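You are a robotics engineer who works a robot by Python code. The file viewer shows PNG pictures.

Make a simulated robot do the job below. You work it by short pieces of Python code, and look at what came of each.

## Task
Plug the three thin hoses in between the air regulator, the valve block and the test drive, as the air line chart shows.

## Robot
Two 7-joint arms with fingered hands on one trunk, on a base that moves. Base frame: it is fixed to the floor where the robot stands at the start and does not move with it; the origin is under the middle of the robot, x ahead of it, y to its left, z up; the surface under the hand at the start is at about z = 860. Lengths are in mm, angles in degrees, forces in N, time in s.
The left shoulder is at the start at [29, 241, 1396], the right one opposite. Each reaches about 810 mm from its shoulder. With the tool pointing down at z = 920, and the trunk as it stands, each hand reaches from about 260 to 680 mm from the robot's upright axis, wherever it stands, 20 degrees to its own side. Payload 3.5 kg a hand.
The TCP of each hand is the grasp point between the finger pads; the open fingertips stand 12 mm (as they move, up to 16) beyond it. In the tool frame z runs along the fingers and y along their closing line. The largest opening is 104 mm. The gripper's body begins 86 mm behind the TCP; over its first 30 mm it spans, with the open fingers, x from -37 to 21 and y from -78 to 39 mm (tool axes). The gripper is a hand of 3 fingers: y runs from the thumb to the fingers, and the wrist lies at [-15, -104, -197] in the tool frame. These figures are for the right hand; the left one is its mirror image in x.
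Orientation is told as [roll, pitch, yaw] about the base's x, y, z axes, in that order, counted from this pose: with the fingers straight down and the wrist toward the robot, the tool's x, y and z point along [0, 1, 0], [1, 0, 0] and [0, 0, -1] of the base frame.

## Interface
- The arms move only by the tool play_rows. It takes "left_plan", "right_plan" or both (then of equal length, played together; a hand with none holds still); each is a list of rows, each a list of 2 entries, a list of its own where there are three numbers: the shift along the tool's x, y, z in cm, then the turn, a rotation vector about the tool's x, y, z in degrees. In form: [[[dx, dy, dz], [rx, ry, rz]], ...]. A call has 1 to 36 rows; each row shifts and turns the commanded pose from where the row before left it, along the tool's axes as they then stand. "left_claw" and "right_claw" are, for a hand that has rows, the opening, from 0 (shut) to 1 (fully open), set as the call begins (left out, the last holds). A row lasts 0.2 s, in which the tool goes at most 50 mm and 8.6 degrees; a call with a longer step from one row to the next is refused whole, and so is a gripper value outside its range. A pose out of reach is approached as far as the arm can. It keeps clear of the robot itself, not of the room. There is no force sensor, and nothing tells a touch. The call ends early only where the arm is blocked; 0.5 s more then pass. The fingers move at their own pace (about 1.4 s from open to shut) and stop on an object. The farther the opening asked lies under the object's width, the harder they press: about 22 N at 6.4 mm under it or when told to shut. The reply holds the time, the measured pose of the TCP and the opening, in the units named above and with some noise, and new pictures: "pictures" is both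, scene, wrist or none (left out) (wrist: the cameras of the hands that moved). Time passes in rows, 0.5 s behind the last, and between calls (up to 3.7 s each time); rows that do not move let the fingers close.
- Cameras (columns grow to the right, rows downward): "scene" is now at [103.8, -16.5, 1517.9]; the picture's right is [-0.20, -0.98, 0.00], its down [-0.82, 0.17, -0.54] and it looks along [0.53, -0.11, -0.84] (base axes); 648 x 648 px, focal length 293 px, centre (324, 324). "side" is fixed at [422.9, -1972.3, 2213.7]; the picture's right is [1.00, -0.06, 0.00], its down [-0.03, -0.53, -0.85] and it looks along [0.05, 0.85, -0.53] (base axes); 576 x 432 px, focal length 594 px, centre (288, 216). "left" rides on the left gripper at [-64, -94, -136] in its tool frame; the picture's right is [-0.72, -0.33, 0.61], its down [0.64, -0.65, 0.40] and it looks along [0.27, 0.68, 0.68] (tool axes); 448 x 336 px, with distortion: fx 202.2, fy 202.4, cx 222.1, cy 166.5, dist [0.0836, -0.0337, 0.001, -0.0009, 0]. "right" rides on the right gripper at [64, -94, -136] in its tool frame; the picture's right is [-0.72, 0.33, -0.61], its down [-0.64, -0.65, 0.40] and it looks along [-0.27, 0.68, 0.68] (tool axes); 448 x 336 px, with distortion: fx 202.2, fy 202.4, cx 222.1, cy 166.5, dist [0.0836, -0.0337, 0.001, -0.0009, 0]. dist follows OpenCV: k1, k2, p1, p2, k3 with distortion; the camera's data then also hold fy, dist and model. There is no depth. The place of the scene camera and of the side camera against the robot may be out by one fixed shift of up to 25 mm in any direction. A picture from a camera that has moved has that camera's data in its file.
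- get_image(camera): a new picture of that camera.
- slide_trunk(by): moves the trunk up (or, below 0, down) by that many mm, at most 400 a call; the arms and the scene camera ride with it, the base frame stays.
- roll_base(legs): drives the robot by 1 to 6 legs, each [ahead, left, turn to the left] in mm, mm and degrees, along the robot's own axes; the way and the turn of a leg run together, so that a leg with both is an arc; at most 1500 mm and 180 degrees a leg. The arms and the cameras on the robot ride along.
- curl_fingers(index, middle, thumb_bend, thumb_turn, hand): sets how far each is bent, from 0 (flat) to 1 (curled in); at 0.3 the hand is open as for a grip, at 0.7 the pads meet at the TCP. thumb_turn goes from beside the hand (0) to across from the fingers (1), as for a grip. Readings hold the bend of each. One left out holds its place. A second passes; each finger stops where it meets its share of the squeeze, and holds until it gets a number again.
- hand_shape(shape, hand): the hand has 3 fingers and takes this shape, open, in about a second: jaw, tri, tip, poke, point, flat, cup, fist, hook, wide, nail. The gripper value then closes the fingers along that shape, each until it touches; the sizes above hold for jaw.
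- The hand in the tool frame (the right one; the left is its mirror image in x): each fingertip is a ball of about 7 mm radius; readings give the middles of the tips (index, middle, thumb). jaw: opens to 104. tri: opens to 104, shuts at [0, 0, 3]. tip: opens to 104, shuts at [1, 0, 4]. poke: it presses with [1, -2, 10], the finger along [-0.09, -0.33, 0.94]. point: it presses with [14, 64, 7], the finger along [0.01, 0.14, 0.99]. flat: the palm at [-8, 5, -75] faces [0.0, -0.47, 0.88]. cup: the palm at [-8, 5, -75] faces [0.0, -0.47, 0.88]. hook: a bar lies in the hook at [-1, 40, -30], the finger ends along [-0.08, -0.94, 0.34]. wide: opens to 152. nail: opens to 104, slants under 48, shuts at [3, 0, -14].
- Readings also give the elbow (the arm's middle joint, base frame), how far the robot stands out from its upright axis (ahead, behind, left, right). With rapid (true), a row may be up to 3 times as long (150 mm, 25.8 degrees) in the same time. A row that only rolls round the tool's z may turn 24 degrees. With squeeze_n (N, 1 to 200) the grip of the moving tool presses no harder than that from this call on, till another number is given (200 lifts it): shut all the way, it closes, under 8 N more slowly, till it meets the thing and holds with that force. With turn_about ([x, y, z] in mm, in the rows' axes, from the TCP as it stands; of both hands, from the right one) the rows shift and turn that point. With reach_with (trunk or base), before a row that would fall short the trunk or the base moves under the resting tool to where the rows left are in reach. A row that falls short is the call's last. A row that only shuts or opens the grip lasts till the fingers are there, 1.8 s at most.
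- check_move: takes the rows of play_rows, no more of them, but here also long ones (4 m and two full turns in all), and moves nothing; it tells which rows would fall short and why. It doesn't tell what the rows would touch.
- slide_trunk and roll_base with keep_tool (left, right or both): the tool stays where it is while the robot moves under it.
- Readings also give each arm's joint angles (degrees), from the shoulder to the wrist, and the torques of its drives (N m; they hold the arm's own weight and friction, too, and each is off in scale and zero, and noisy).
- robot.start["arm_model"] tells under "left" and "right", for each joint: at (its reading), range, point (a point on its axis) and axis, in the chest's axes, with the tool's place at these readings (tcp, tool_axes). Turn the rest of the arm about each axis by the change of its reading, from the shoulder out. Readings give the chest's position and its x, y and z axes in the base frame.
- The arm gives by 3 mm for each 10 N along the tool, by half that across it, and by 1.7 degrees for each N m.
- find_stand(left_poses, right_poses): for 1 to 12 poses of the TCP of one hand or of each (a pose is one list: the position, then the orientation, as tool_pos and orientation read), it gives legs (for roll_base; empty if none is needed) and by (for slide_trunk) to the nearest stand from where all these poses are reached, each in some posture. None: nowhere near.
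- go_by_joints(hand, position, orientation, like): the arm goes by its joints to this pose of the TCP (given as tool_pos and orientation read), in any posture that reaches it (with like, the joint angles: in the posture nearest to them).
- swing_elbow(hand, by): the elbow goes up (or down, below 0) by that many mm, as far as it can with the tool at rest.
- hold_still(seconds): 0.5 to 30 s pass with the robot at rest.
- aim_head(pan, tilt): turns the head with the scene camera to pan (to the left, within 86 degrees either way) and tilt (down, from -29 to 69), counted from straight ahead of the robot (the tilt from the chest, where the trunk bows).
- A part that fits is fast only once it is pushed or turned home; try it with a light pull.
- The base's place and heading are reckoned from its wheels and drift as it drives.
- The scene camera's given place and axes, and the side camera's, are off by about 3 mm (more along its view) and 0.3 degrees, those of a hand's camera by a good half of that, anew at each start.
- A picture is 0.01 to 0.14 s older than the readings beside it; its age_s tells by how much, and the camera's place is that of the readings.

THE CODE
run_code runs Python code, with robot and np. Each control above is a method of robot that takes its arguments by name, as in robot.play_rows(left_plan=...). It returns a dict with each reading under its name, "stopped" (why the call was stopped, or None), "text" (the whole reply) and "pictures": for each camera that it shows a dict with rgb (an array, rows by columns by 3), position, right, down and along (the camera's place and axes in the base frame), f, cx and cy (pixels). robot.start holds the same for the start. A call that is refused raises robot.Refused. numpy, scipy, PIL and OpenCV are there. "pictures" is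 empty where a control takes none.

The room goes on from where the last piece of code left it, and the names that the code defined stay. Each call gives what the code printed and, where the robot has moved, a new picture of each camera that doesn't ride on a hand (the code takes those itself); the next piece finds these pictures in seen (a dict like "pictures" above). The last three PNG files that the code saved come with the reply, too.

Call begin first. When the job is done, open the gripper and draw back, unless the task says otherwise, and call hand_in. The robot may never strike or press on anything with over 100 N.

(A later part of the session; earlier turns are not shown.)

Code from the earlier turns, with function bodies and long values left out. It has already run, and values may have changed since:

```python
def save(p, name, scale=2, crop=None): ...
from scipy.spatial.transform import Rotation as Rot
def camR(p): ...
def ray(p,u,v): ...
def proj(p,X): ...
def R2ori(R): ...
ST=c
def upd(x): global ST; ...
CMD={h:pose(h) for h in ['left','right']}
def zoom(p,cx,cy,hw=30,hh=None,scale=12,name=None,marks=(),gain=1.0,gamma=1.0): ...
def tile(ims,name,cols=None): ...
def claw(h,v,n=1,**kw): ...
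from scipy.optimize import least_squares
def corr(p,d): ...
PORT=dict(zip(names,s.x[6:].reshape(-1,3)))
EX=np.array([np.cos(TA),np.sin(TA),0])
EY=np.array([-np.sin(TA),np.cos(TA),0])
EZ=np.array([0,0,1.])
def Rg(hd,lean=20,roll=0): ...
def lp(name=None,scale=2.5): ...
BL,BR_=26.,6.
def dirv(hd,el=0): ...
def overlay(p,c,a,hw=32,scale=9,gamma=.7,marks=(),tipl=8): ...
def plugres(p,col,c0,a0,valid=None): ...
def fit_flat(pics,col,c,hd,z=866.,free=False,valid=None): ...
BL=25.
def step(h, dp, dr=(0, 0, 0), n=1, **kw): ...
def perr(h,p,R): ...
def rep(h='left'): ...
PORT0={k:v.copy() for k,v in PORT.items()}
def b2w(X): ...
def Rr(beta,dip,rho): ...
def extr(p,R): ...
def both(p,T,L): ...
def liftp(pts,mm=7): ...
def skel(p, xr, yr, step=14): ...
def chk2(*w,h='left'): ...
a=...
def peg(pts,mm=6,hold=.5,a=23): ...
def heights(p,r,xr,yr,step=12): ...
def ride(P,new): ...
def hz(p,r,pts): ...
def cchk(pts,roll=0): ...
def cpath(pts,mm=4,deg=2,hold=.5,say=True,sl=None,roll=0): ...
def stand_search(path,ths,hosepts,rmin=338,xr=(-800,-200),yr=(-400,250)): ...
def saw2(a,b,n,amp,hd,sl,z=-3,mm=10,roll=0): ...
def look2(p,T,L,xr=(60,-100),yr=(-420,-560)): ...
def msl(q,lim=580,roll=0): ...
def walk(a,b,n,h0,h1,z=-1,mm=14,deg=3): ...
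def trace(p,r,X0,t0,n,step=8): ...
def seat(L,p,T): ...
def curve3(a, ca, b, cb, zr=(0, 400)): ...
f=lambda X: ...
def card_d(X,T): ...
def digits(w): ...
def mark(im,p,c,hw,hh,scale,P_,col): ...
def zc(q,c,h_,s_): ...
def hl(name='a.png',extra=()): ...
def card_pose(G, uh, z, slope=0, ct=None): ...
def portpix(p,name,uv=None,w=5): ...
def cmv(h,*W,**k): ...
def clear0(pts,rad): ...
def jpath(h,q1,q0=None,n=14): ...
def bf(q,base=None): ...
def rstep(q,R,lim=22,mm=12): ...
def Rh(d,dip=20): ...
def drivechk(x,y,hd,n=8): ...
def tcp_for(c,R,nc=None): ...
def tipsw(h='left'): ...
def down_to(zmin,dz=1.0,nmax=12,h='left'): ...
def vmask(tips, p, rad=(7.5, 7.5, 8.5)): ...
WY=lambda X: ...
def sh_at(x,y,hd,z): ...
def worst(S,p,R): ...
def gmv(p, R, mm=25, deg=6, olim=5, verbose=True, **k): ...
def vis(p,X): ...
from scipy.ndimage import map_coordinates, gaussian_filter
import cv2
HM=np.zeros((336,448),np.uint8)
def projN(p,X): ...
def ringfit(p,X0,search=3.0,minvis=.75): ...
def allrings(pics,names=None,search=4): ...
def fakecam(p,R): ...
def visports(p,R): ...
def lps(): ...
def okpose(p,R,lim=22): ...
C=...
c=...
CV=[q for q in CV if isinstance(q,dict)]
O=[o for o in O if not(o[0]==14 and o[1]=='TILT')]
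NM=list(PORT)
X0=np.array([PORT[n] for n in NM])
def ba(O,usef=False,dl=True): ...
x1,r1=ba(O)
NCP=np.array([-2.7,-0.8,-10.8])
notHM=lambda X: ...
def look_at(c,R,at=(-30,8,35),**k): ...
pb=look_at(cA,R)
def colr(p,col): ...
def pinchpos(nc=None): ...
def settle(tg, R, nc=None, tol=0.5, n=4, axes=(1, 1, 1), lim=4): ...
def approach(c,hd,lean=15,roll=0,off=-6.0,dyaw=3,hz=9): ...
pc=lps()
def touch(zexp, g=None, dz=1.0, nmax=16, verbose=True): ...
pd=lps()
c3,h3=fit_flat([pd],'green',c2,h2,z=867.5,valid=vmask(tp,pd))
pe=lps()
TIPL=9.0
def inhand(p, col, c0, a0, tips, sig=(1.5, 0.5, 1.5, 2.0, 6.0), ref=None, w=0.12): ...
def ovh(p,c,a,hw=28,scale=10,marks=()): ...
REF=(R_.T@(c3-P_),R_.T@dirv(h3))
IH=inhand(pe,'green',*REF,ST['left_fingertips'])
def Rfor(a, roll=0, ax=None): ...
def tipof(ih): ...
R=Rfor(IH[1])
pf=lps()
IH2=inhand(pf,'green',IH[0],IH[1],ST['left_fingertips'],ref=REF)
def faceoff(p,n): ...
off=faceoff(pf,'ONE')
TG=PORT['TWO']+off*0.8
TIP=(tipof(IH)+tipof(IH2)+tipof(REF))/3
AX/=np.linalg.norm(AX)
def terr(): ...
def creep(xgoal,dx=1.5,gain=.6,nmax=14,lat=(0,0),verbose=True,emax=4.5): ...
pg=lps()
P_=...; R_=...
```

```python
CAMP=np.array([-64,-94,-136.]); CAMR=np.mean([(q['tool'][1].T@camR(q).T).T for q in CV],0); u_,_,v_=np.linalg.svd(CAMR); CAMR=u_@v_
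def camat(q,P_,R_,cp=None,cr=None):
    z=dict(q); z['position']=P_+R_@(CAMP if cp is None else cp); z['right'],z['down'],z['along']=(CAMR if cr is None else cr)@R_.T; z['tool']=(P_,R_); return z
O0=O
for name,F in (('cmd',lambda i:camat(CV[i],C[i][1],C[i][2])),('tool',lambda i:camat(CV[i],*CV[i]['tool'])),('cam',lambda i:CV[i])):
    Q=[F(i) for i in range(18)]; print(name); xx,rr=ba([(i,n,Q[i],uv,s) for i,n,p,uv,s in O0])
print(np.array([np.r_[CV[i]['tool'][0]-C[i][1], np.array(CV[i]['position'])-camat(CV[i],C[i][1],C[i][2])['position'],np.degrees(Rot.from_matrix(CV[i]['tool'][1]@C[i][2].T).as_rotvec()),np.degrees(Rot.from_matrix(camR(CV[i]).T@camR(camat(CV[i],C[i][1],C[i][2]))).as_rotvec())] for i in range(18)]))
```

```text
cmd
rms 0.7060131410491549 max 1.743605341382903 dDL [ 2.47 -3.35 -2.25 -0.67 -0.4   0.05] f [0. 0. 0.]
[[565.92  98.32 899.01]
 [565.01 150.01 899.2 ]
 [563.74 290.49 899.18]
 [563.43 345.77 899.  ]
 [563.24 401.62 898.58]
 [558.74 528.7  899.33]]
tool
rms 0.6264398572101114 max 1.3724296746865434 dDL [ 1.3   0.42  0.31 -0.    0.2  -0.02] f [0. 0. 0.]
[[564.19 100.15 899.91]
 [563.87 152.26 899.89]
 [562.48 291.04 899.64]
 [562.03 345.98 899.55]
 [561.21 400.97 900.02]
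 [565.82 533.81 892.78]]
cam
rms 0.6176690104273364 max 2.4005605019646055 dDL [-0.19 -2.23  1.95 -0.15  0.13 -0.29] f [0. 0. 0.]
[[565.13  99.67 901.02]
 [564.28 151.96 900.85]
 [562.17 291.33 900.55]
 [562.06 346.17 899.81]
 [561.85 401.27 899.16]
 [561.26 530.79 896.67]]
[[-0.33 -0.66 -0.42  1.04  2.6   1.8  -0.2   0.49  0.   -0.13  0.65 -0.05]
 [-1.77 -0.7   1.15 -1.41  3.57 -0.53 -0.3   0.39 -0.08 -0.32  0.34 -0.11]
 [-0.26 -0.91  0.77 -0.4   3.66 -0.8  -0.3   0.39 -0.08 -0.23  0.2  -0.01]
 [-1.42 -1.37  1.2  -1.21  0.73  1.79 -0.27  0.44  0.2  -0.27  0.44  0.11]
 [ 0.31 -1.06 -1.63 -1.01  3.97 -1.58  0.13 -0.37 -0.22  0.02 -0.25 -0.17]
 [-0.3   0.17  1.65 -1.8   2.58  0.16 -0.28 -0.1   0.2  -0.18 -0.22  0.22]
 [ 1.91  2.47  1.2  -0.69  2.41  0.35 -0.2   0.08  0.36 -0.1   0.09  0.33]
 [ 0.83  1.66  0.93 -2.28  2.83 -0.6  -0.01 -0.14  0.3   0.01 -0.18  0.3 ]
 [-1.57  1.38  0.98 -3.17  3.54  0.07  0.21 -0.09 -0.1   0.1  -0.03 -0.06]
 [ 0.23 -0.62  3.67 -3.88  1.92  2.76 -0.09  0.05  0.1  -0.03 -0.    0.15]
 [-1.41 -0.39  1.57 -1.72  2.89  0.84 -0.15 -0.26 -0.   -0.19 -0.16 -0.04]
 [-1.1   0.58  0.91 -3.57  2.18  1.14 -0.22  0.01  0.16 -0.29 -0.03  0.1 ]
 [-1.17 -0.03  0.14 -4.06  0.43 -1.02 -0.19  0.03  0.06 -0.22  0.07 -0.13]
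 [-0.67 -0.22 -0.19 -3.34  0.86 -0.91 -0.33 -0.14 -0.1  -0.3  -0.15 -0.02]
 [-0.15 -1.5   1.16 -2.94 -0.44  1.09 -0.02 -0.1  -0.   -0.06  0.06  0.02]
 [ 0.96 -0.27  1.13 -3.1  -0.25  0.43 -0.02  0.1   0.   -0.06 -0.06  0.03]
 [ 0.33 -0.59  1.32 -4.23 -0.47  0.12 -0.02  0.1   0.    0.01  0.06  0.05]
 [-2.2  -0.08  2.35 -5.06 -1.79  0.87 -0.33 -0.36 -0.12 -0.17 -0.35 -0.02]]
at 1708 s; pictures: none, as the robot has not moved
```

```python
def meanR(*Rs):
    u,_,v=np.linalg.svd(np.mean(Rs,0)); return u@v
CPG=np.mean([q['tool'][1].T@(np.array(q['position'])-q['tool'][0]) for q in CV],0); print(CPG)
def fuse(q,cmd,w=(1,1,1),cpg=None):
    P_,R_=q['tool']; Rc=camR(q).T@CAMR; Rm=meanR(R_,Rc)
    pc=np.array(q['position'])-Rm@(CPG if cpg is None else cpg)
    return (w[0]*P_+w[1]*pc+w[2]*cmd)/sum(w),Rm
import io,contextlib
for w in ((1,0,0),(0,1,0),(0,0,1),(1,1,0),(1,1,1),(1,1,2),(1,1,.5)):
    Q=[camat(CV[i],*fuse(CV[i],C[i][1],w)) for i in range(18)]
    with contextlib.redirect_stdout(io.StringIO()): xx,rr=ba([(i,n,Q[i],uv,s) for i,n,p,uv,s in O0])
    print(w,rr.std(),abs(rr).max(),xx[:6],(X0+xx[6:24].reshape(6,3))[2:5].ravel())
```

```text
[ -64.14  -97.18 -135.44]
(1, 0, 0) 0.6376936335699865 1.4196606735691262 [ 1.58  0.4   0.34 -0.02  0.16 -0.01] [562.52 291.03 899.42 562.07 345.98 899.35 561.22 401.   899.85]
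(0, 1, 0) 0.6375112742455337 2.6643321954220482 [ 0.54  0.32 -0.11 -0.06  0.2  -0.34] [562.1  291.32 901.17 562.02 346.18 900.35 561.88 401.26 899.62]
(0, 0, 1) 0.6030955193082401 1.5736920332368527 [ 1.82 -3.76 -1.62 -0.81 -0.22  0.18] [563.45 290.83 899.57 563.03 345.92 899.42 562.81 401.55 899.03]
(1, 1, 0) 0.48586136911908734 1.847252838685847 [ 1.1   0.31  0.15 -0.05  0.17 -0.17] [562.29 291.21 900.32 562.02 346.1  899.88 561.52 401.12 899.76]
(1, 1, 1) 0.4103668491187215 1.6214941702999681 [ 1.33 -1.05 -0.44 -0.3   0.04 -0.05] [562.66 291.09 900.1  562.33 346.04 899.75 561.94 401.26 899.54]
(1, 1, 2) 0.41982471375230096 1.5063171541460747 [ 1.45 -1.73 -0.73 -0.43 -0.02  0.01] [562.85 291.03 899.97 562.5  346.01 899.68 562.15 401.33 899.41]
(1, 1, 0.5) 0.42668490652217866 1.7125247482779855 [ 1.24 -0.51 -0.2  -0.2   0.09 -0.1 ] [562.51 291.14 900.19 562.2  346.06 899.81 561.77 401.2  899.63]
at 1708 s; pictures: none, as the robot has not moved
```

```python
Q=[camat(CV[i],*fuse(CV[i],C[i][1],(1,1,.4))) for i in range(18)]
xx,rr=ba([(i,n,Q[i],uv,s) for i,n,p,uv,s in O0])
z=corr(camat(CV[0],np.zeros(3),np.eye(3)),xx[:6]); CAMP2=np.array(z['position']); CAMR2=camR(z); print(CAMP2)
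for k,n in enumerate(NM):
    PORT[n]=X0[k]+xx[6+3*k:9+3*k]; PORT[n][2]=900.0; PORT0[n]=b2w(PORT[n])
# the given camera pose carries DL now; its mean offset in the tool frame:
z0=corr(corr(camat(CV[0],np.zeros(3),np.eye(3),CPG),np.zeros(6)),x1[:6]); CPG2=np.array(z0['position']); CAMRG2=camR(z0); print(CPG2)
def fuse2(q,cmd=None,wc=.6):
    P_,R_=q['tool']; Rm=meanR(R_,camR(q).T@CAMRG2); pc=np.array(q['position'])-Rm@CPG2
    P=(P_+pc)/2 if cmd is None else (P_+pc+wc*cmd)/(2+wc)
    z=camat(q,P,Rm,CAMP2,CAMR2); z['tips']=ST['left_fingertips']; z['raw']=(P_,pc); z['cmd']=cmd; return z
def shot(wait=True,wc=.6):
    if wait: upd(robot.hold_still(seconds=0.5))
    return fuse2(lp(),CMD['left'][0].copy() if wc else None,wc)
for nm,q,tips in (('pb',pb,None),('pc',pc,[[-2.6,18.2,-14.2],0,[-1.8,-18.8,-15.3]]),('pd',pd,[[-2.8,11,-15.4],0,[-3,-12.3,-15.7]])):
    z=fuse2(q); c_,h_=fit_flat([z],'green',c3,h3,z=867.5,valid=notHM if tips is None else vmask(tips,z)); P_,R_=z['tool']; print(nm,c_,h_,'in hand',R_.T@(c_-P_),R_.T@dirv(h_),z['raw'])
REF=(R_.T@(c_-P_),R_.T@dirv(h_))
TP=[[-2.8,10.6,-14],0,[-2.9,-13.6,-15.2]]
IHs=[inhand(fuse2(q),'green',*REF,TP) for q in (pe,pf,pg)]
for ih in IHs: print(ih,tipof(ih))
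tile([ovh(fuse2(q),*ih[:2]) for q,ih in zip((pe,pf,pg),IHs)],'a.png')
```

```text
rms 0.4338891498942162 max 1.735131964123127 dDL [ 1.21 -0.37 -0.14 -0.18  0.11 -0.11] f [0. 0. 0.]
[[564.9   99.81 900.43]
 [564.27 151.91 900.36]
 [562.47 291.15 900.21]
 [562.17 346.07 899.82]
 [561.73 401.19 899.65]
 [562.38 531.3  896.  ]]
[ -65.15  -94.25 -135.5 ]
[ -64.91  -94.33 -135.14]
pb [455.18 427.98 867.5 ] -13.538987325601145 in hand [-38.61  -5.76  32.11] [0.92 0.3  0.25] (array([484.9, 424.8, 908.8]), array([484.21, 424.19, 908.16]))
pc [455.72 428.48 867.5 ] -15.923428453574175 in hand [ 2.34 -1.09 -0.68] [0.96 0.09 0.26] (array([453.6, 427.7, 866.3]), array([453.37, 427.86, 866.17]))
pd [455.7  426.58 867.5 ] -13.330908259681003 in hand [ 7.33  0.93 -8.12] [0.96 0.05 0.26] (array([451.4, 427.4, 857.6]), array([450.62, 429.28, 857.88]))
(array([ 7.2 ,  0.45, -6.64]), array([0.96, 0.02, 0.27]), array([-0.14, -0.2 ,  1.36, -1.55,  0.63])) [27.88  0.95 -0.76]
(array([ 7.21,  0.2 , -7.13]), array([0.97, 0.  , 0.25]), array([-0.24, -0.22,  1.17, -2.87, -1.04])) [28.05  0.22 -1.85]
(array([ 7.34,  0.43, -7.49]), array([0.97, 0.02, 0.23]), array([-0.13, -0.21,  1.02, -1.6 , -2.22])) [28.28  0.91 -2.64]
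at 1708 s; pictures: a.png
```

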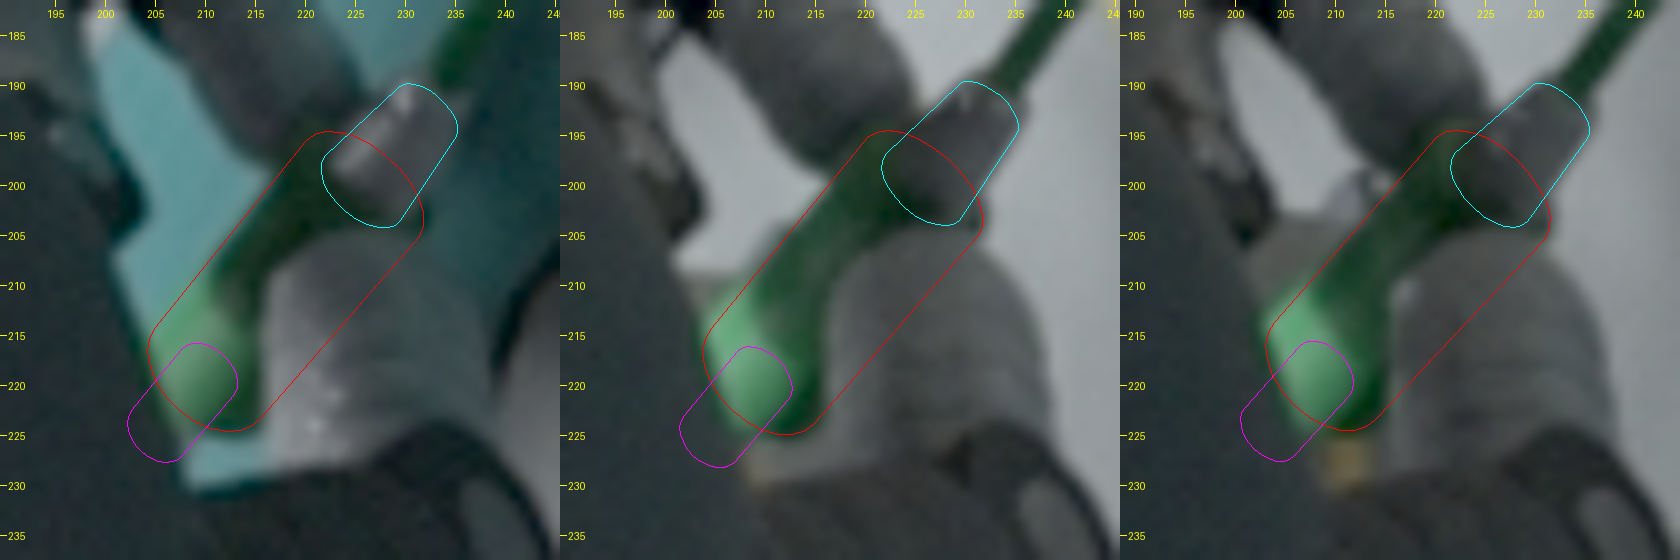

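```python
def ringfix(q,names=None,sp=.6,sr=.3):
    O=[o for o in allrings([q],names) if np.linalg.norm(q['position']-PORT[o[1]])<260]
    if not O: return q,0
    P_,R_=q['tool']
    f=lambda d:np.r_[np.concatenate([(np.array(proj(camat(q,P_+d,R_,CAMP2,CAMR2),PORT[n]))-uv)/sr for i,n,p,uv,s in O]),d/sp]
    d=least_squares(f,np.zeros(3)).x; z=camat(q,P_+d,R_,CAMP2,CAMR2); z['fix']=d; return z,len(O)
def alongray(ih,dy):
    c,a=ih[:2]; r=c-CAMP2; return c+r*dy/r[1],a
def state(n,col,wc=.6,show_=True,fit=True):
    global IH,LASTQ
    q,k=ringfix(shot(wc=wc)); P_,R_=q['tool']
    if fit: IH=inhand(q,col,IH[0],IH[1],TP,ref=REF)
    e=P_+R_@tipof(IH)-PORT[n]; a=R_@IH[1]; e=np.array([e@EX,e@EY,e[2]]); LASTQ=q
    if show_: print('tip',e,'yaw/pitch',np.degrees([a@EY,a[2]]),'ih',IH[2],'cmd-P',q['cmd']-P_ if q['cmd'] is not None else CMD['left'][0]-P_,'rings',k,'w',ST['left_gripper_width'],'tq',ST['left_joint torques'][:6])
    return e,q
REF=alongray(REF,-0.0); IH=IHs[2]
e,q=state('TWO','green')
ovh(q,*IH[:2],marks=[proj(q,PORT['TWO'])]).save('a.png')
```

```text
tip [-0.68 -0.65  0.84] yaw/pitch [0.44 3.91] ih [-0.19 -0.21  1.06 -1.43 -2.12] cmd-P [ 1.02  0.1  -0.19] rings 1 w 8.8 tq [5.78, 8.16, 2.93, 4.65, 0.65, 0.29]
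at 1709 s; pictures: scene, side, a.png
```

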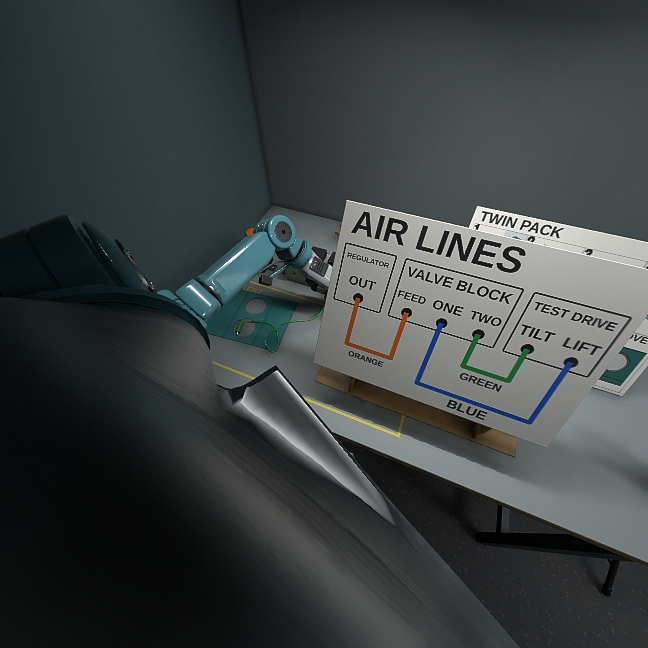

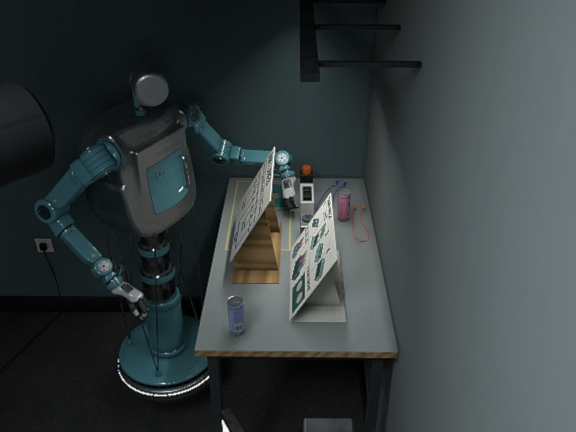

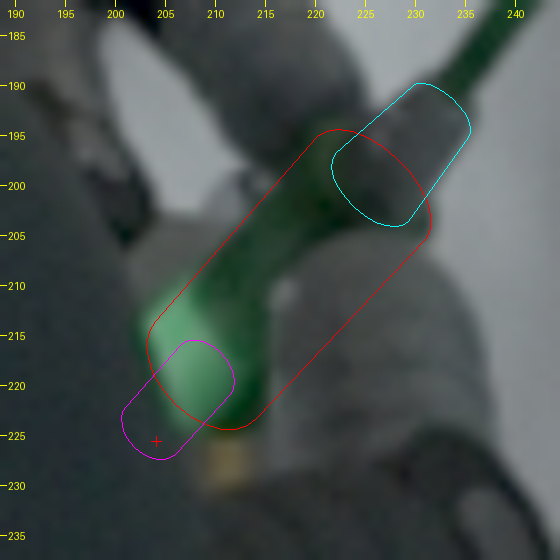

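```python
def nudge(d,yaw=0,pitch=0,about=None,n=1):
    # d along (port axis, left, up); yaw>0 turns the plug's tip left, pitch>0 up; about a tool point
    about=tipof(IH) if about is None else about
    p,R=CMD['left']; dr=yaw*EZ-pitch*EY; R1=Rot.from_rotvec(np.radians(dr)).as_matrix()@R
    dp=(p+R@about)-R1@about-p+d[0]*EX+d[1]*EY+d[2]*EZ
    step('left',dp,dr,n=n)
nudge([-0.5,0.3,-1.1],pitch=-2.5); e,q=state('TWO','green'); ims=[ovh(q,*IH[:2],hw=24,scale=8)]
for i in range(3):
    nudge([1.7,0,0]); e,q=state('TWO','green',wc=0); ims.append(ovh(q,*IH[:2],hw=24,scale=8))
tile(ims,'a.png')
```

```text
tip [-0.82 -0.43  0.29] yaw/pitch [0.73 1.18] ih [-0.18 -0.21  1.04 -1.76 -1.71] cmd-P [ 0.66  0.33 -0.86] rings 1 w 8.8 tq [5.8, 7.86, 3.01, 4.64, 0.62, 0.28]
tip [ 0.92 -0.2   0.42] yaw/pitch [0.08 2.39] ih [ 0.02 -0.24  1.39 -1.09 -2.91] cmd-P [ 0.86 -0.23 -0.61] rings 1 w 8.8 tq [5.88, 8.47, 2.91, 4.59, 0.61, 0.27]
tip [ 2.3  -0.56  0.11] yaw/pitch [0.22 1.54] ih [ 0.09 -0.23  1.17 -1.2  -2.11] cmd-P [ 1.22  0.19 -0.54] rings 1 w 8.8 tq [5.67, 8.27, 2.96, 4.54, 0.65, 0.26]
tip [ 4.37 -1.   -0.12] yaw/pitch [-1.14  3.12] ih [ 0.64 -0.22  2.18  0.19 -3.65] cmd-P [ 1.56 -0.11 -0.28] rings 1 w 8.8 tq [6.83, 8.99, 3.23, 4.35, 0.54, 0.43]
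at 1713 s; pictures: scene, side, a.png
```

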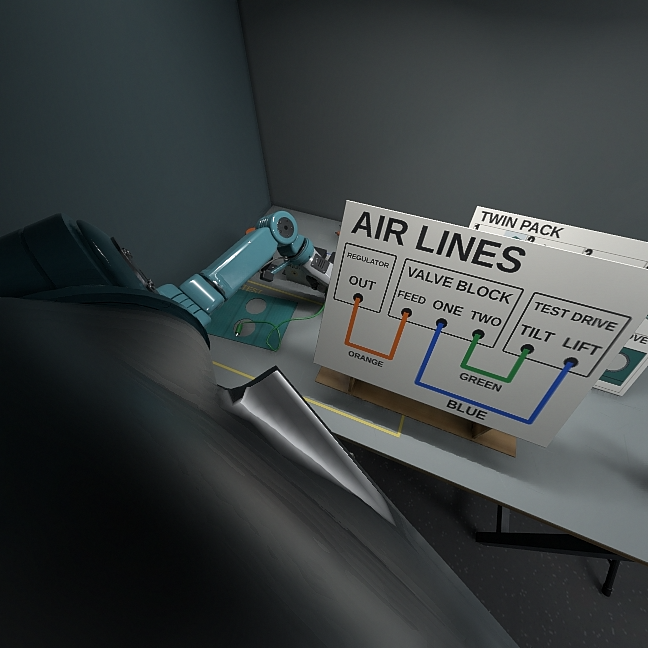

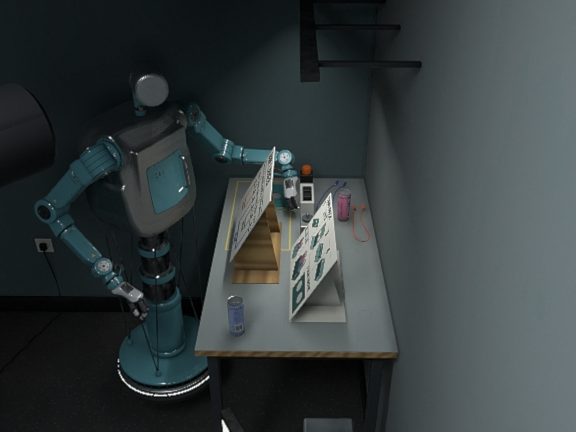

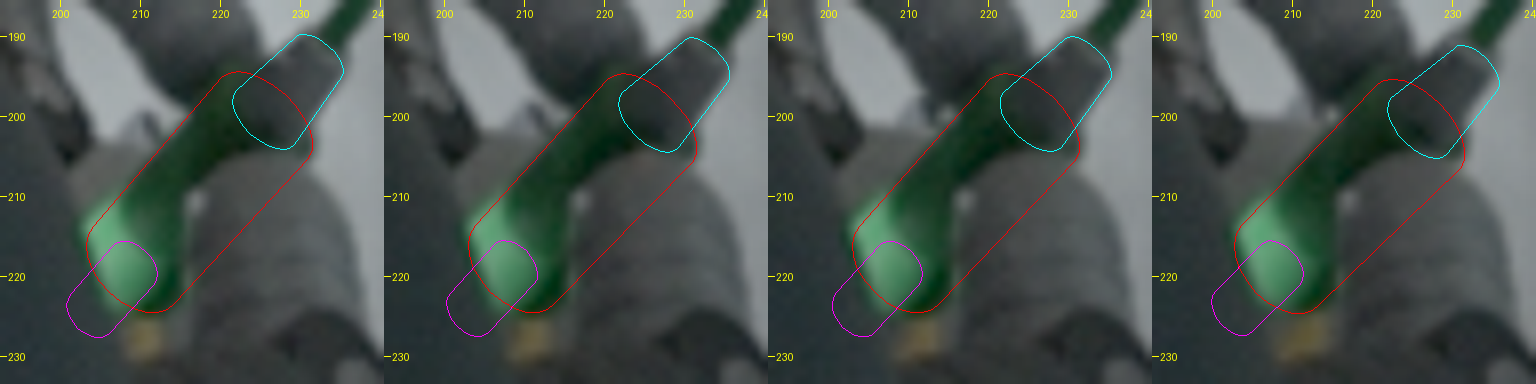

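```python
ims=[]
for i in range(4):
    nudge([1.5,0.15,0]); e,q=state('TWO','green',wc=0); ims.append(ovh(q,*IH[:2],hw=24,scale=8)); print('    ',ST['left_fingertips'])
tile(ims,'a.png')
```

```text
tip [ 4.17 -1.17 -0.13] yaw/pitch [-0.99  1.93] ih [-0.49 -0.11  1.27 -0.04 -2.47] cmd-P [ 1.98  0.15 -0.35] rings 1 w 8.7 tq [6.86, 9.16, 3.68, 4.74, 0.44, 0.85]
     [[-2.7, 10.1, -13.4], [7.7, -3.2, -55.4], [-2.3, -14.1, -15.0]]
tip [ 5.55 -1.22  0.12] yaw/pitch [-1.78  2.91] ih [-0.41 -0.09  2.03  0.84 -3.45] cmd-P [ 2.31 -0.1  -0.77] rings 1 w 8.1 tq [7.47, 9.34, 3.9, 4.83, 0.38, 1.08]
     [[-3.9, 10.5, -13.7], [7.5, -2.5, -56.7], [-2.3, -14.1, -15.0]]
tip [ 5.97 -1.09 -0.01] yaw/pitch [-1.35  3.53] ih [-0.59 -0.12  1.83  0.34 -4.01] cmd-P [ 3.16  0.17 -0.14] rings 1 w 8.1 tq [7.49, 9.12, 3.95, 4.86, 0.41, 1.17]
     [[-3.9, 10.5, -13.7], [7.5, -2.5, -56.7], [-2.3, -14.1, -15.0]]
tip [ 7.48 -1.3   0.4 ] yaw/pitch [-2.22  7.19] ih [-1.33 -0.07  2.59  1.13 -7.75] cmd-P [2.41 0.   0.55] rings 1 w 8.1 tq [8.07, 9.68, 4.24, 5.09, 0.35, 1.39]
     [[-3.9, 10.5, -13.7], [7.5, -2.5, -56.7], [-3.6, -14.1, -15.1]]
at 1717 s; pictures: scene, side, a.png
```

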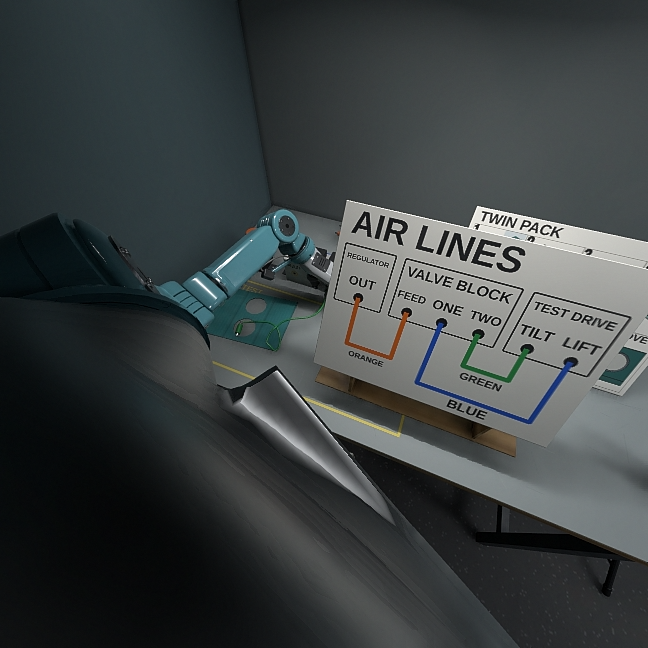

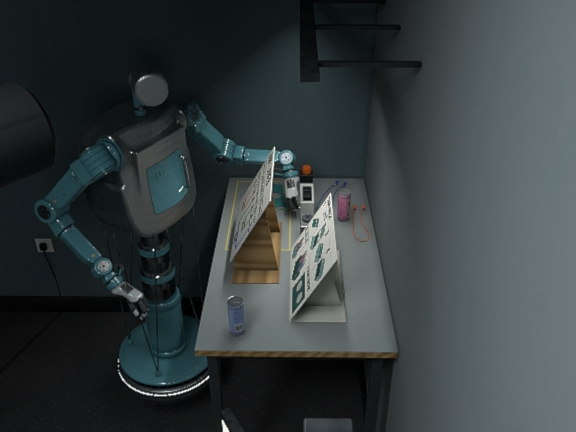

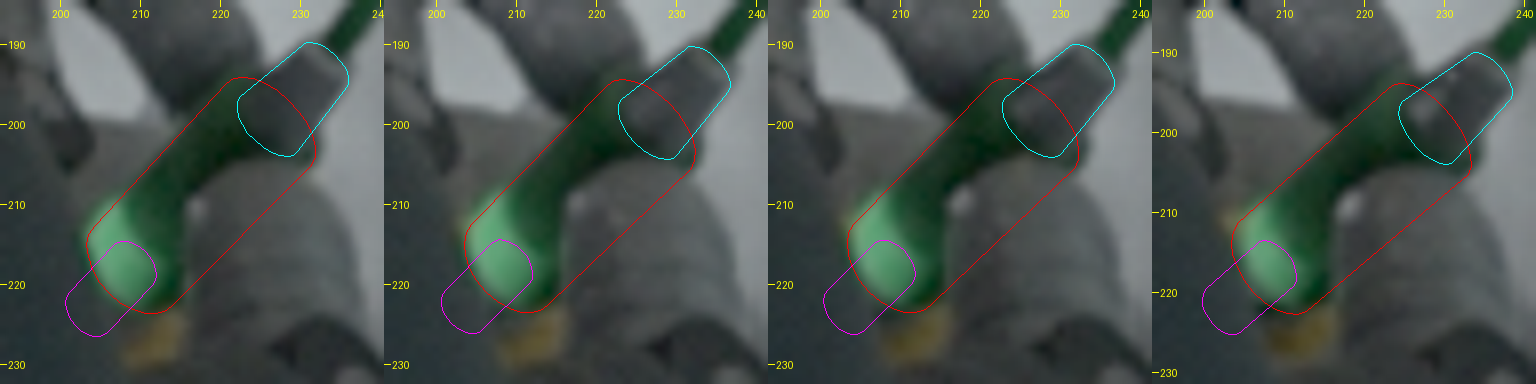

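```python
ims=[]
nudge([0,0.5,0],pitch=-6,n=2); e,q=state('TWO','green',wc=0); ims.append(ovh(q,*IH[:2],hw=24,scale=8))
claw('left',0.0,squeeze_n=9); e,q=state('TWO','green',wc=0); ims.append(ovh(q,*IH[:2],hw=24,scale=8))
for i in range(2):
    nudge([1.5,0,0.3]); e,q=state('TWO','green',wc=0); ims.append(ovh(q,*IH[:2],hw=24,scale=8)); print('    ',ST['left_fingertips'])
tile(ims,'a.png')
```

```text
tip [ 6.33 -1.83 -3.55] yaw/pitch [-3.05 -7.75] ih [-2.4   0.03  1.28  2.13  1.11] cmd-P [2.02 0.41 0.67] rings 1 w 7.9 tq [8.66, 10.27, 4.12, 4.81, 0.33, 1.07]
tip [ 6.13 -1.97 -3.06] yaw/pitch [-3.05 -7.09] ih [-2.46  0.05  1.06  2.06  0.43] cmd-P [2.17 0.54 0.75] rings 1 w 7.9 tq [8.73, 10.3, 4.36, 4.83, 0.28, 1.15]
tip [ 6.75 -1.82 -3.45] yaw/pitch [-2.83 -7.45] ih [-2.15  0.03  1.15  1.83  0.75] cmd-P [3.38 0.54 1.21] rings 1 w 7.9 tq [9.01, 11.06, 4.74, 4.86, 0.1, 1.51]
     [[-3.1, 9.8, -14.1], [8.1, -2.5, -59.2], [-3.0, -13.0, -14.7]]
tip [ 6.55 -2.05 -3.63] yaw/pitch [ -2.22 -10.38] ih [-2.96  0.04  0.56  1.24  3.74] cmd-P [3.96 1.06 0.52] rings 1 w 8.0 tq [9.59, 11.2, 5.0, 4.93, 0.06, 1.78]
     [[-3.2, 10.4, -13.2], [8.1, -2.5, -59.2], [-3.0, -13.0, -14.7]]
at 1721 s; pictures: scene, side, a.png
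```

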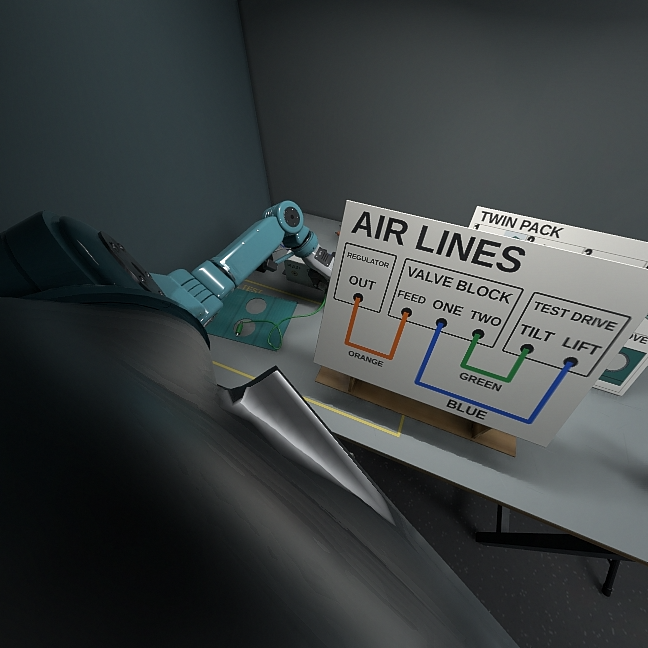

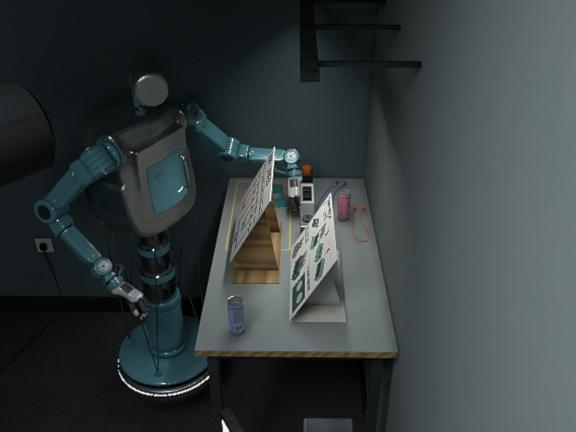

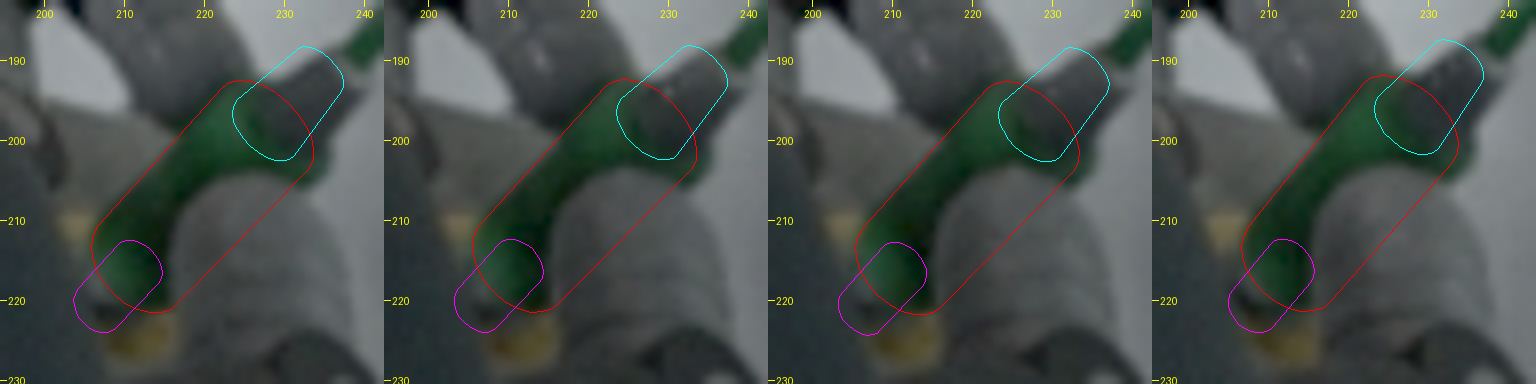

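```python
nudge([-4,0,-0.5]); q1=ringfix(shot(wc=0))[0]; rep()
claw('left',0.2); q2=ringfix(shot())[0]; rep()
tile([zoom(q,218,208,26,scale=11,gamma=.5,marks=[proj(q,PORT['TWO'])]) for q in (q1,q2)],'a.png')
```

```text
p [544.1, 291.1, 892.9] cmd-p [ 0.66  1.1  -0.06] o [8.7, 0.2, -88.3] tq [7.43, 9.87, 3.76, 4.43, 0.31, 0.44, -0.02] tips [-3.2, 10.4, -13.2] [-3.0, -13.0, -14.7] w 7.4
  p [544.0, 291.7, 892.9] cmd-p [ 0.76  0.5  -0.06] o [8.7, 0.2, -88.3] tq [6.79, 8.16, 2.83, 4.38, 0.65, 0.16, 0.02] tips [-3.2, 17.0, -14.0] [-3.2, -18.1, -15.2] w 20.5
at 1724 s; pictures: scene, side, a.png
```

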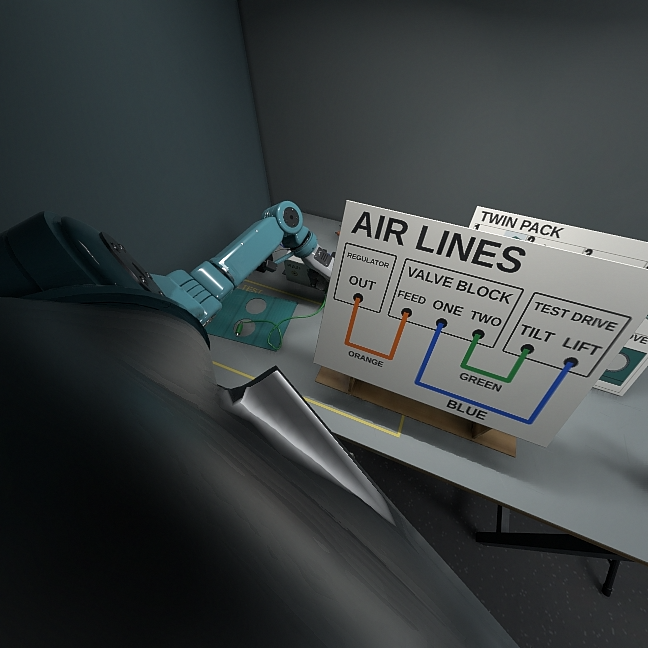

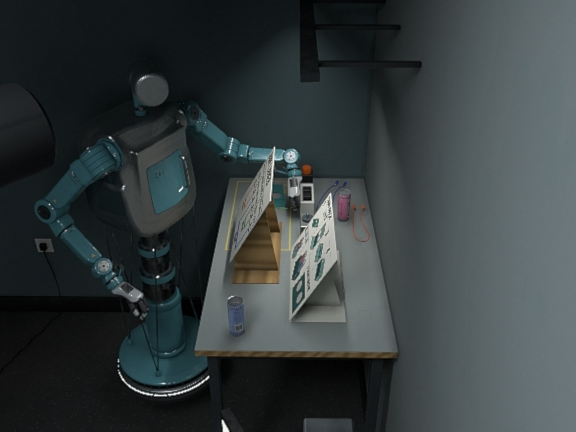

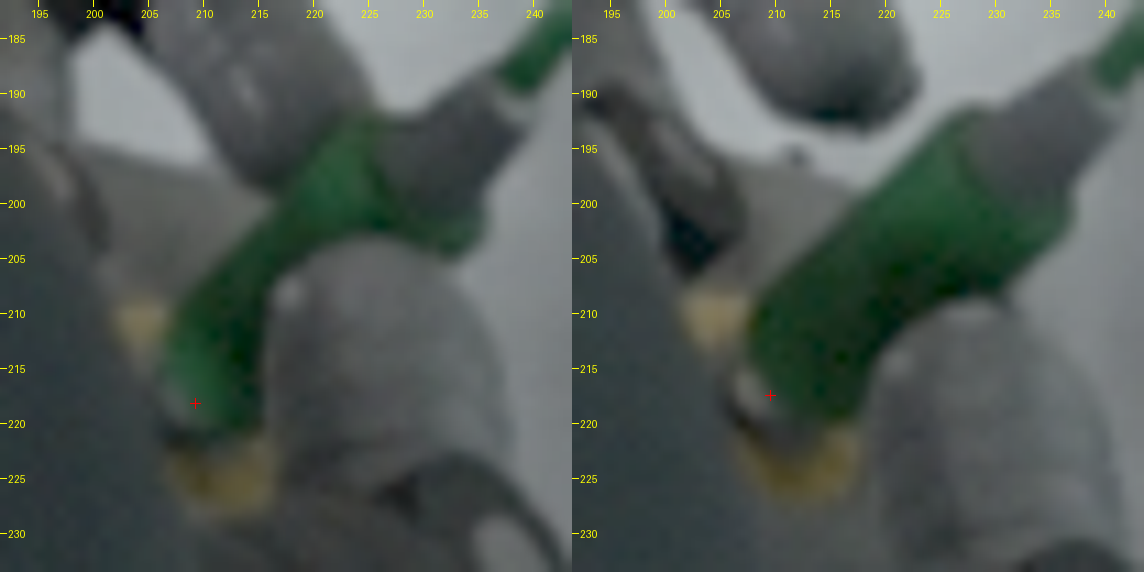

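```python
claw('left',0.3)
step('left',[-6,0,35],n=4)
R=Rg(0,0,0); 
qa=ringfix(fuse2(look_at(PORT['TWO']-12*EX,R,at=(22,-48,30)),CMD['left'][0]))[0]
R=Rg(60,0,0)
gmv(tcp_for([520,330,960],R),R,verbose=False)
qb=ringfix(fuse2(look_at(PORT['TWO']-12*EX,R,at=(-30,30,35)),CMD['left'][0]))[0]
def portfit(pics,n,col,x0=(-14.,0,0)):
    # plug with its tip on the port's axis: centre distance, yaw, pitch
    def mk(x):
        a=Rot.from_rotvec(np.radians(x[1]*EZ-x[2]*EY)).apply(EX); return PORT[n]+a*x[0],a
    x=np.array(x0,float)
    for it in range(3):
        F=[plugres(p,col,*mk(x),p.get('valid',notHM)) for p in pics]
        x=least_squares(lambda x:np.concatenate([f(*mk(x)) for f in F]),x,loss='soft_l1',f_scale=.3).x
    print(n,'gap',round(-x[0]-BL/2,2),'yaw/pitch',x[1:]); return mk(x)
c,a=portfit([qa,qb],'TWO','green')
tile([overlay(q,c,a,hw=28,scale=10,gamma=.55,tipl=TIPL) for q in (qa,qb)]+[zc(q,c,28,10) for q in (qa,qb)],'a.png',2)
```

```text
Traceback (most recent call last):
  File "code294", line 7, in <module>
    qb=ringfix(fuse2(look_at(PORT['TWO']-12*EX,R,at=(-30,30,35)),CMD['left'][0]))[0]
                     ~~~~~~~^^^^^^^^^^^^^^^^^^^^^^^^^^^^^^^^^^^^
  File "code278", line 3, in look_at
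    gmv(np.array(c)-R@np.array(at,float),R,verbose=False,**k); return lps()
    ~~~^^^^^^^^^^^^^^^^^^^^^^^^^^^^^^^^^^^^^^^^^^^^^^^^^^^^^^
  File "code267", line 8, in gmv
    assert min(mc.values())>olim, fmt(mc)
           ^^^^^^^^^^^^^^^^^^^^^
AssertionError: {'valve': -9}
at 1730 s; pictures: scene, side
```

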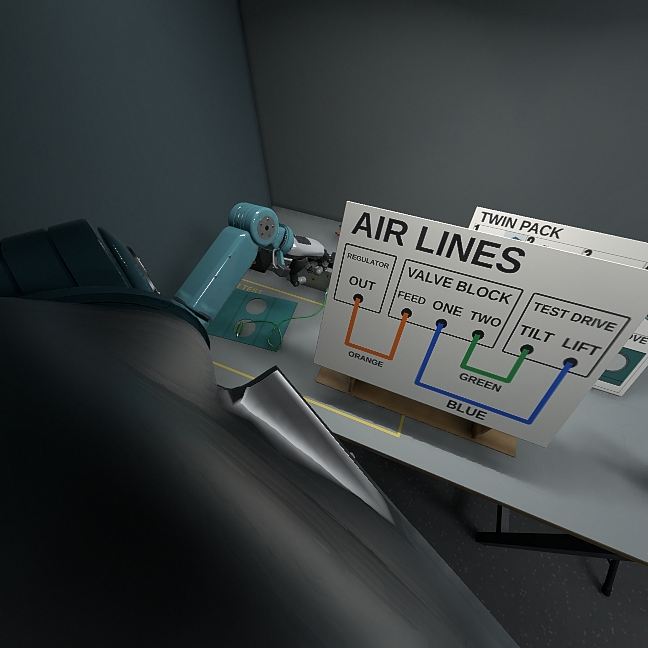

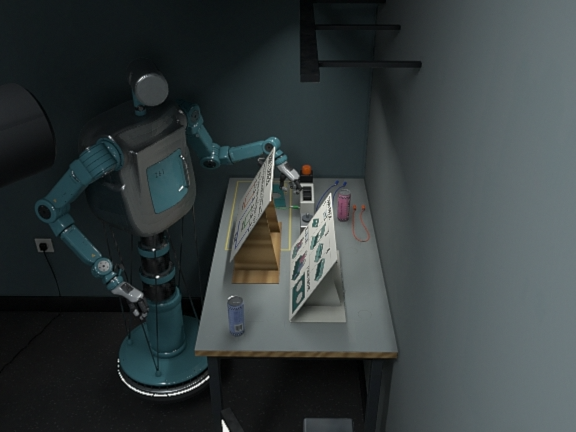

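```python
qb=ringfix(shot())[0]
R=Rg(-5,0,0); gmv(tcp_for([535,262,985],R),R); qc=ringfix(shot())[0]
def portfit(pics,n,col,x0=(-14.,0,0)):
    def mk(x):
        a=Rot.from_rotvec(np.radians(x[1]*EZ-x[2]*EY)).apply(EX); return PORT[n]+a*x[0],a
    x=np.array(x0,float)
    for it in range(3):
        F=[plugres(p,col,*mk(x),p.get('valid',notHM)) for p in pics]
        x=least_squares(lambda x:np.concatenate([f(*mk(x)) for f in F]),x,loss='soft_l1',f_scale=.3).x
    print(n,'gap',round(-x[0]-BL/2,2),'yaw/pitch',x[1:]); return mk(x)
c=PORT['TWO']-14*EX
tile([zc(q,c,28,10) for q in (qa,qb,qc)],'b.png')
V=[q for q in (qa,qb,qc) if not HM[int(proj(q,c)[1]),int(proj(q,c)[0])]]; print(len(V))
c,a=portfit(V,'TWO','green')
tile([overlay(q,c,a,hw=28,scale=10,gamma=.55,tipl=TIPL) for q in (qa,qb,qc)],'a.png')
```

```text
at [535.6, 262.4, 971.0] [0.2, 0.0, -95.0] q [22.7, 41.8, 3.0, 76.8, 74.7, -92.8, -74.4] elb [289.2, 425.1, 1132.6] arm {} hand path {'valve': 11} t 1733.8
3
TWO gap 2.24 yaw/pitch [ 9.3  22.96]
at 1734 s; pictures: scene, side, b.png, a.png
```

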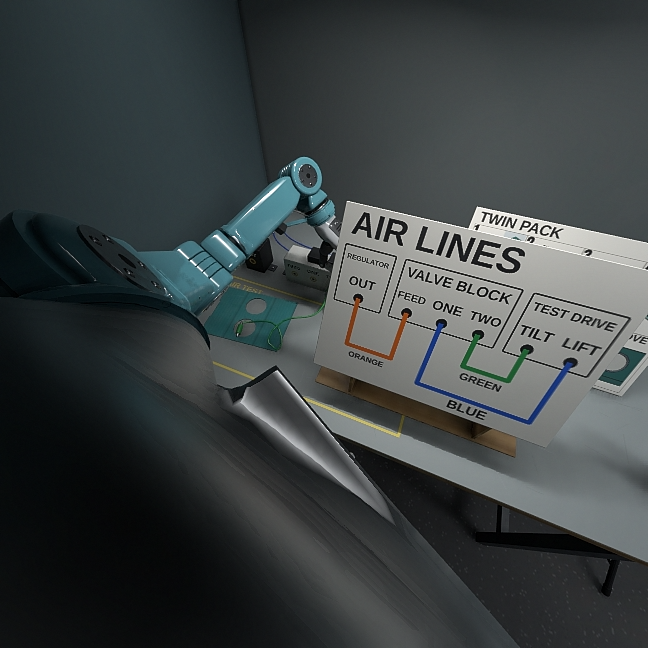

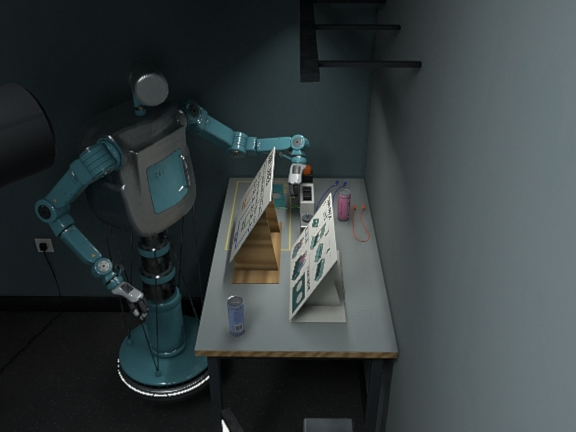

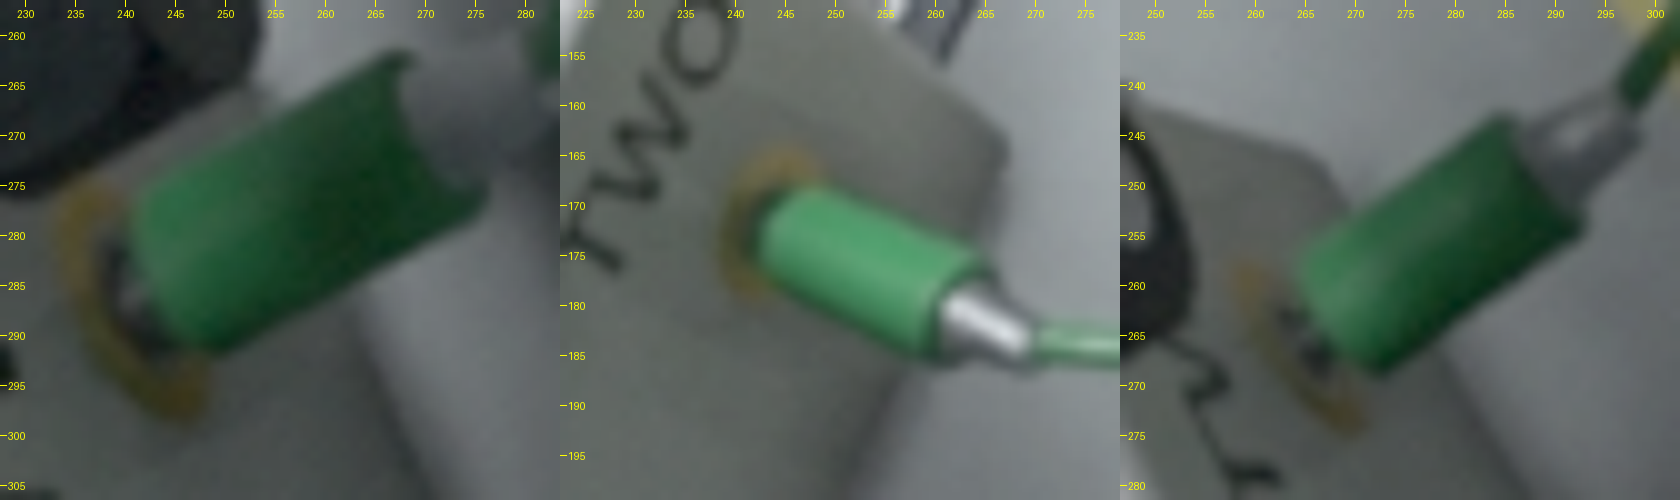

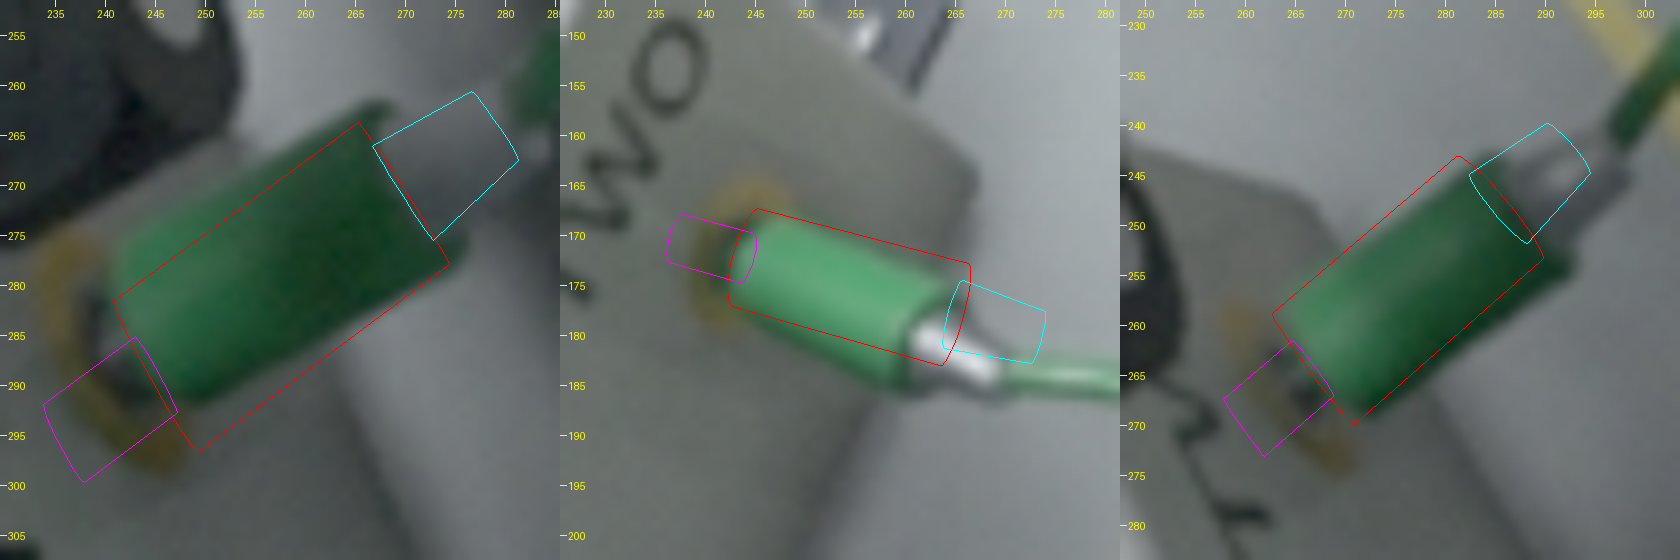

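```python
def arcfit(p,X0,hide=None,search=4):
    A=p['rgb'].astype(float); lum=A.mean(2); Y=(A[...,0]-A[...,2])/(lum+20)
    th=np.linspace(0,2*np.pi,48,endpoint=False); Cc=np.c_[np.cos(th),np.sin(th)]
    rs=(5.3,7.4,8.2,9.0,11.3); U=[projN(p,X0+r*(Cc[:,:1]*EY+Cc[:,1:]*EZ)) for r in rs]
    G=cv2.dilate(((colr(p,'green')>.05)|(colr(p,'blue')>.1)|((A[...,0]-A[...,1])/(lum+20)>.35)).astype(np.uint8),np.ones((3,3),np.uint8))|p.get('hm',HM)
    def sc(d):
        ok=np.all([G[np.clip((u[:,1]+d[1]).round().astype(int),0,335),np.clip((u[:,0]+d[0]).round().astype(int),0,447)]==0 for u in U[1:4]],0)
        s=[map_coordinates(Y,[(u+d)[:,1],(u+d)[:,0]],order=3,prefilter=False,mode='nearest') for u in U]
        return (((s[1]+s[2]+s[3])/3-.5*np.clip(s[0],0,None)-.5*s[4])*ok).mean()
    g=np.arange(-search,search+.1,.5); b=max((sc(np.array([a,b])),a,b) for a in g for b in g)
    g=np.arange(-.4,.41,.1); b=max((sc(np.array([b[1]+u,b[2]+v])),b[1]+u,b[2]+v) for u in g for v in g)
    return np.array(b[1:]),b[0]
def fixon(q,n):
    d,s=arcfit(q,PORT[n]); uv=np.array(proj(q,PORT[n]))+d; P_,R_=q['tool']
    x=least_squares(lambda x:np.r_[(np.array(proj(camat(q,P_+x,R_,CAMP2,CAMR2),PORT[n]))-uv)/.2,x/1.],np.zeros(3)).x
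    print('  arc',d,round(s,3),'shift',x); return camat(q,P_+x,R_,CAMP2,CAMR2)
print([q.get('fix') for q in (qa,qb,qc)])
V=[fixon(q,'TWO') for q in (qa,qb,qc)]
c,a=portfit(V,'TWO','green')
tile([overlay(q,c,a,hw=28,scale=10,gamma=.55,tipl=TIPL) for q in V],'a.png')
```

```text
[array([-0.05, -2.64,  0.68]), array([-1.6 ,  0.16, -1.43]), array([-0.02, -0.69,  0.22])]
  arc [-1.  -4.3] 0.151 shift [ 0.71  2.82 -0.39]
  arc [1.1 0.4] 0.067 shift [0.99 0.16 0.83]
  arc [-0.4 -0.1] 0.083 shift [-0.24  0.23 -0.18]
TWO gap 3.73 yaw/pitch [-2.31  1.17]
at 1734 s; pictures: a.png
```

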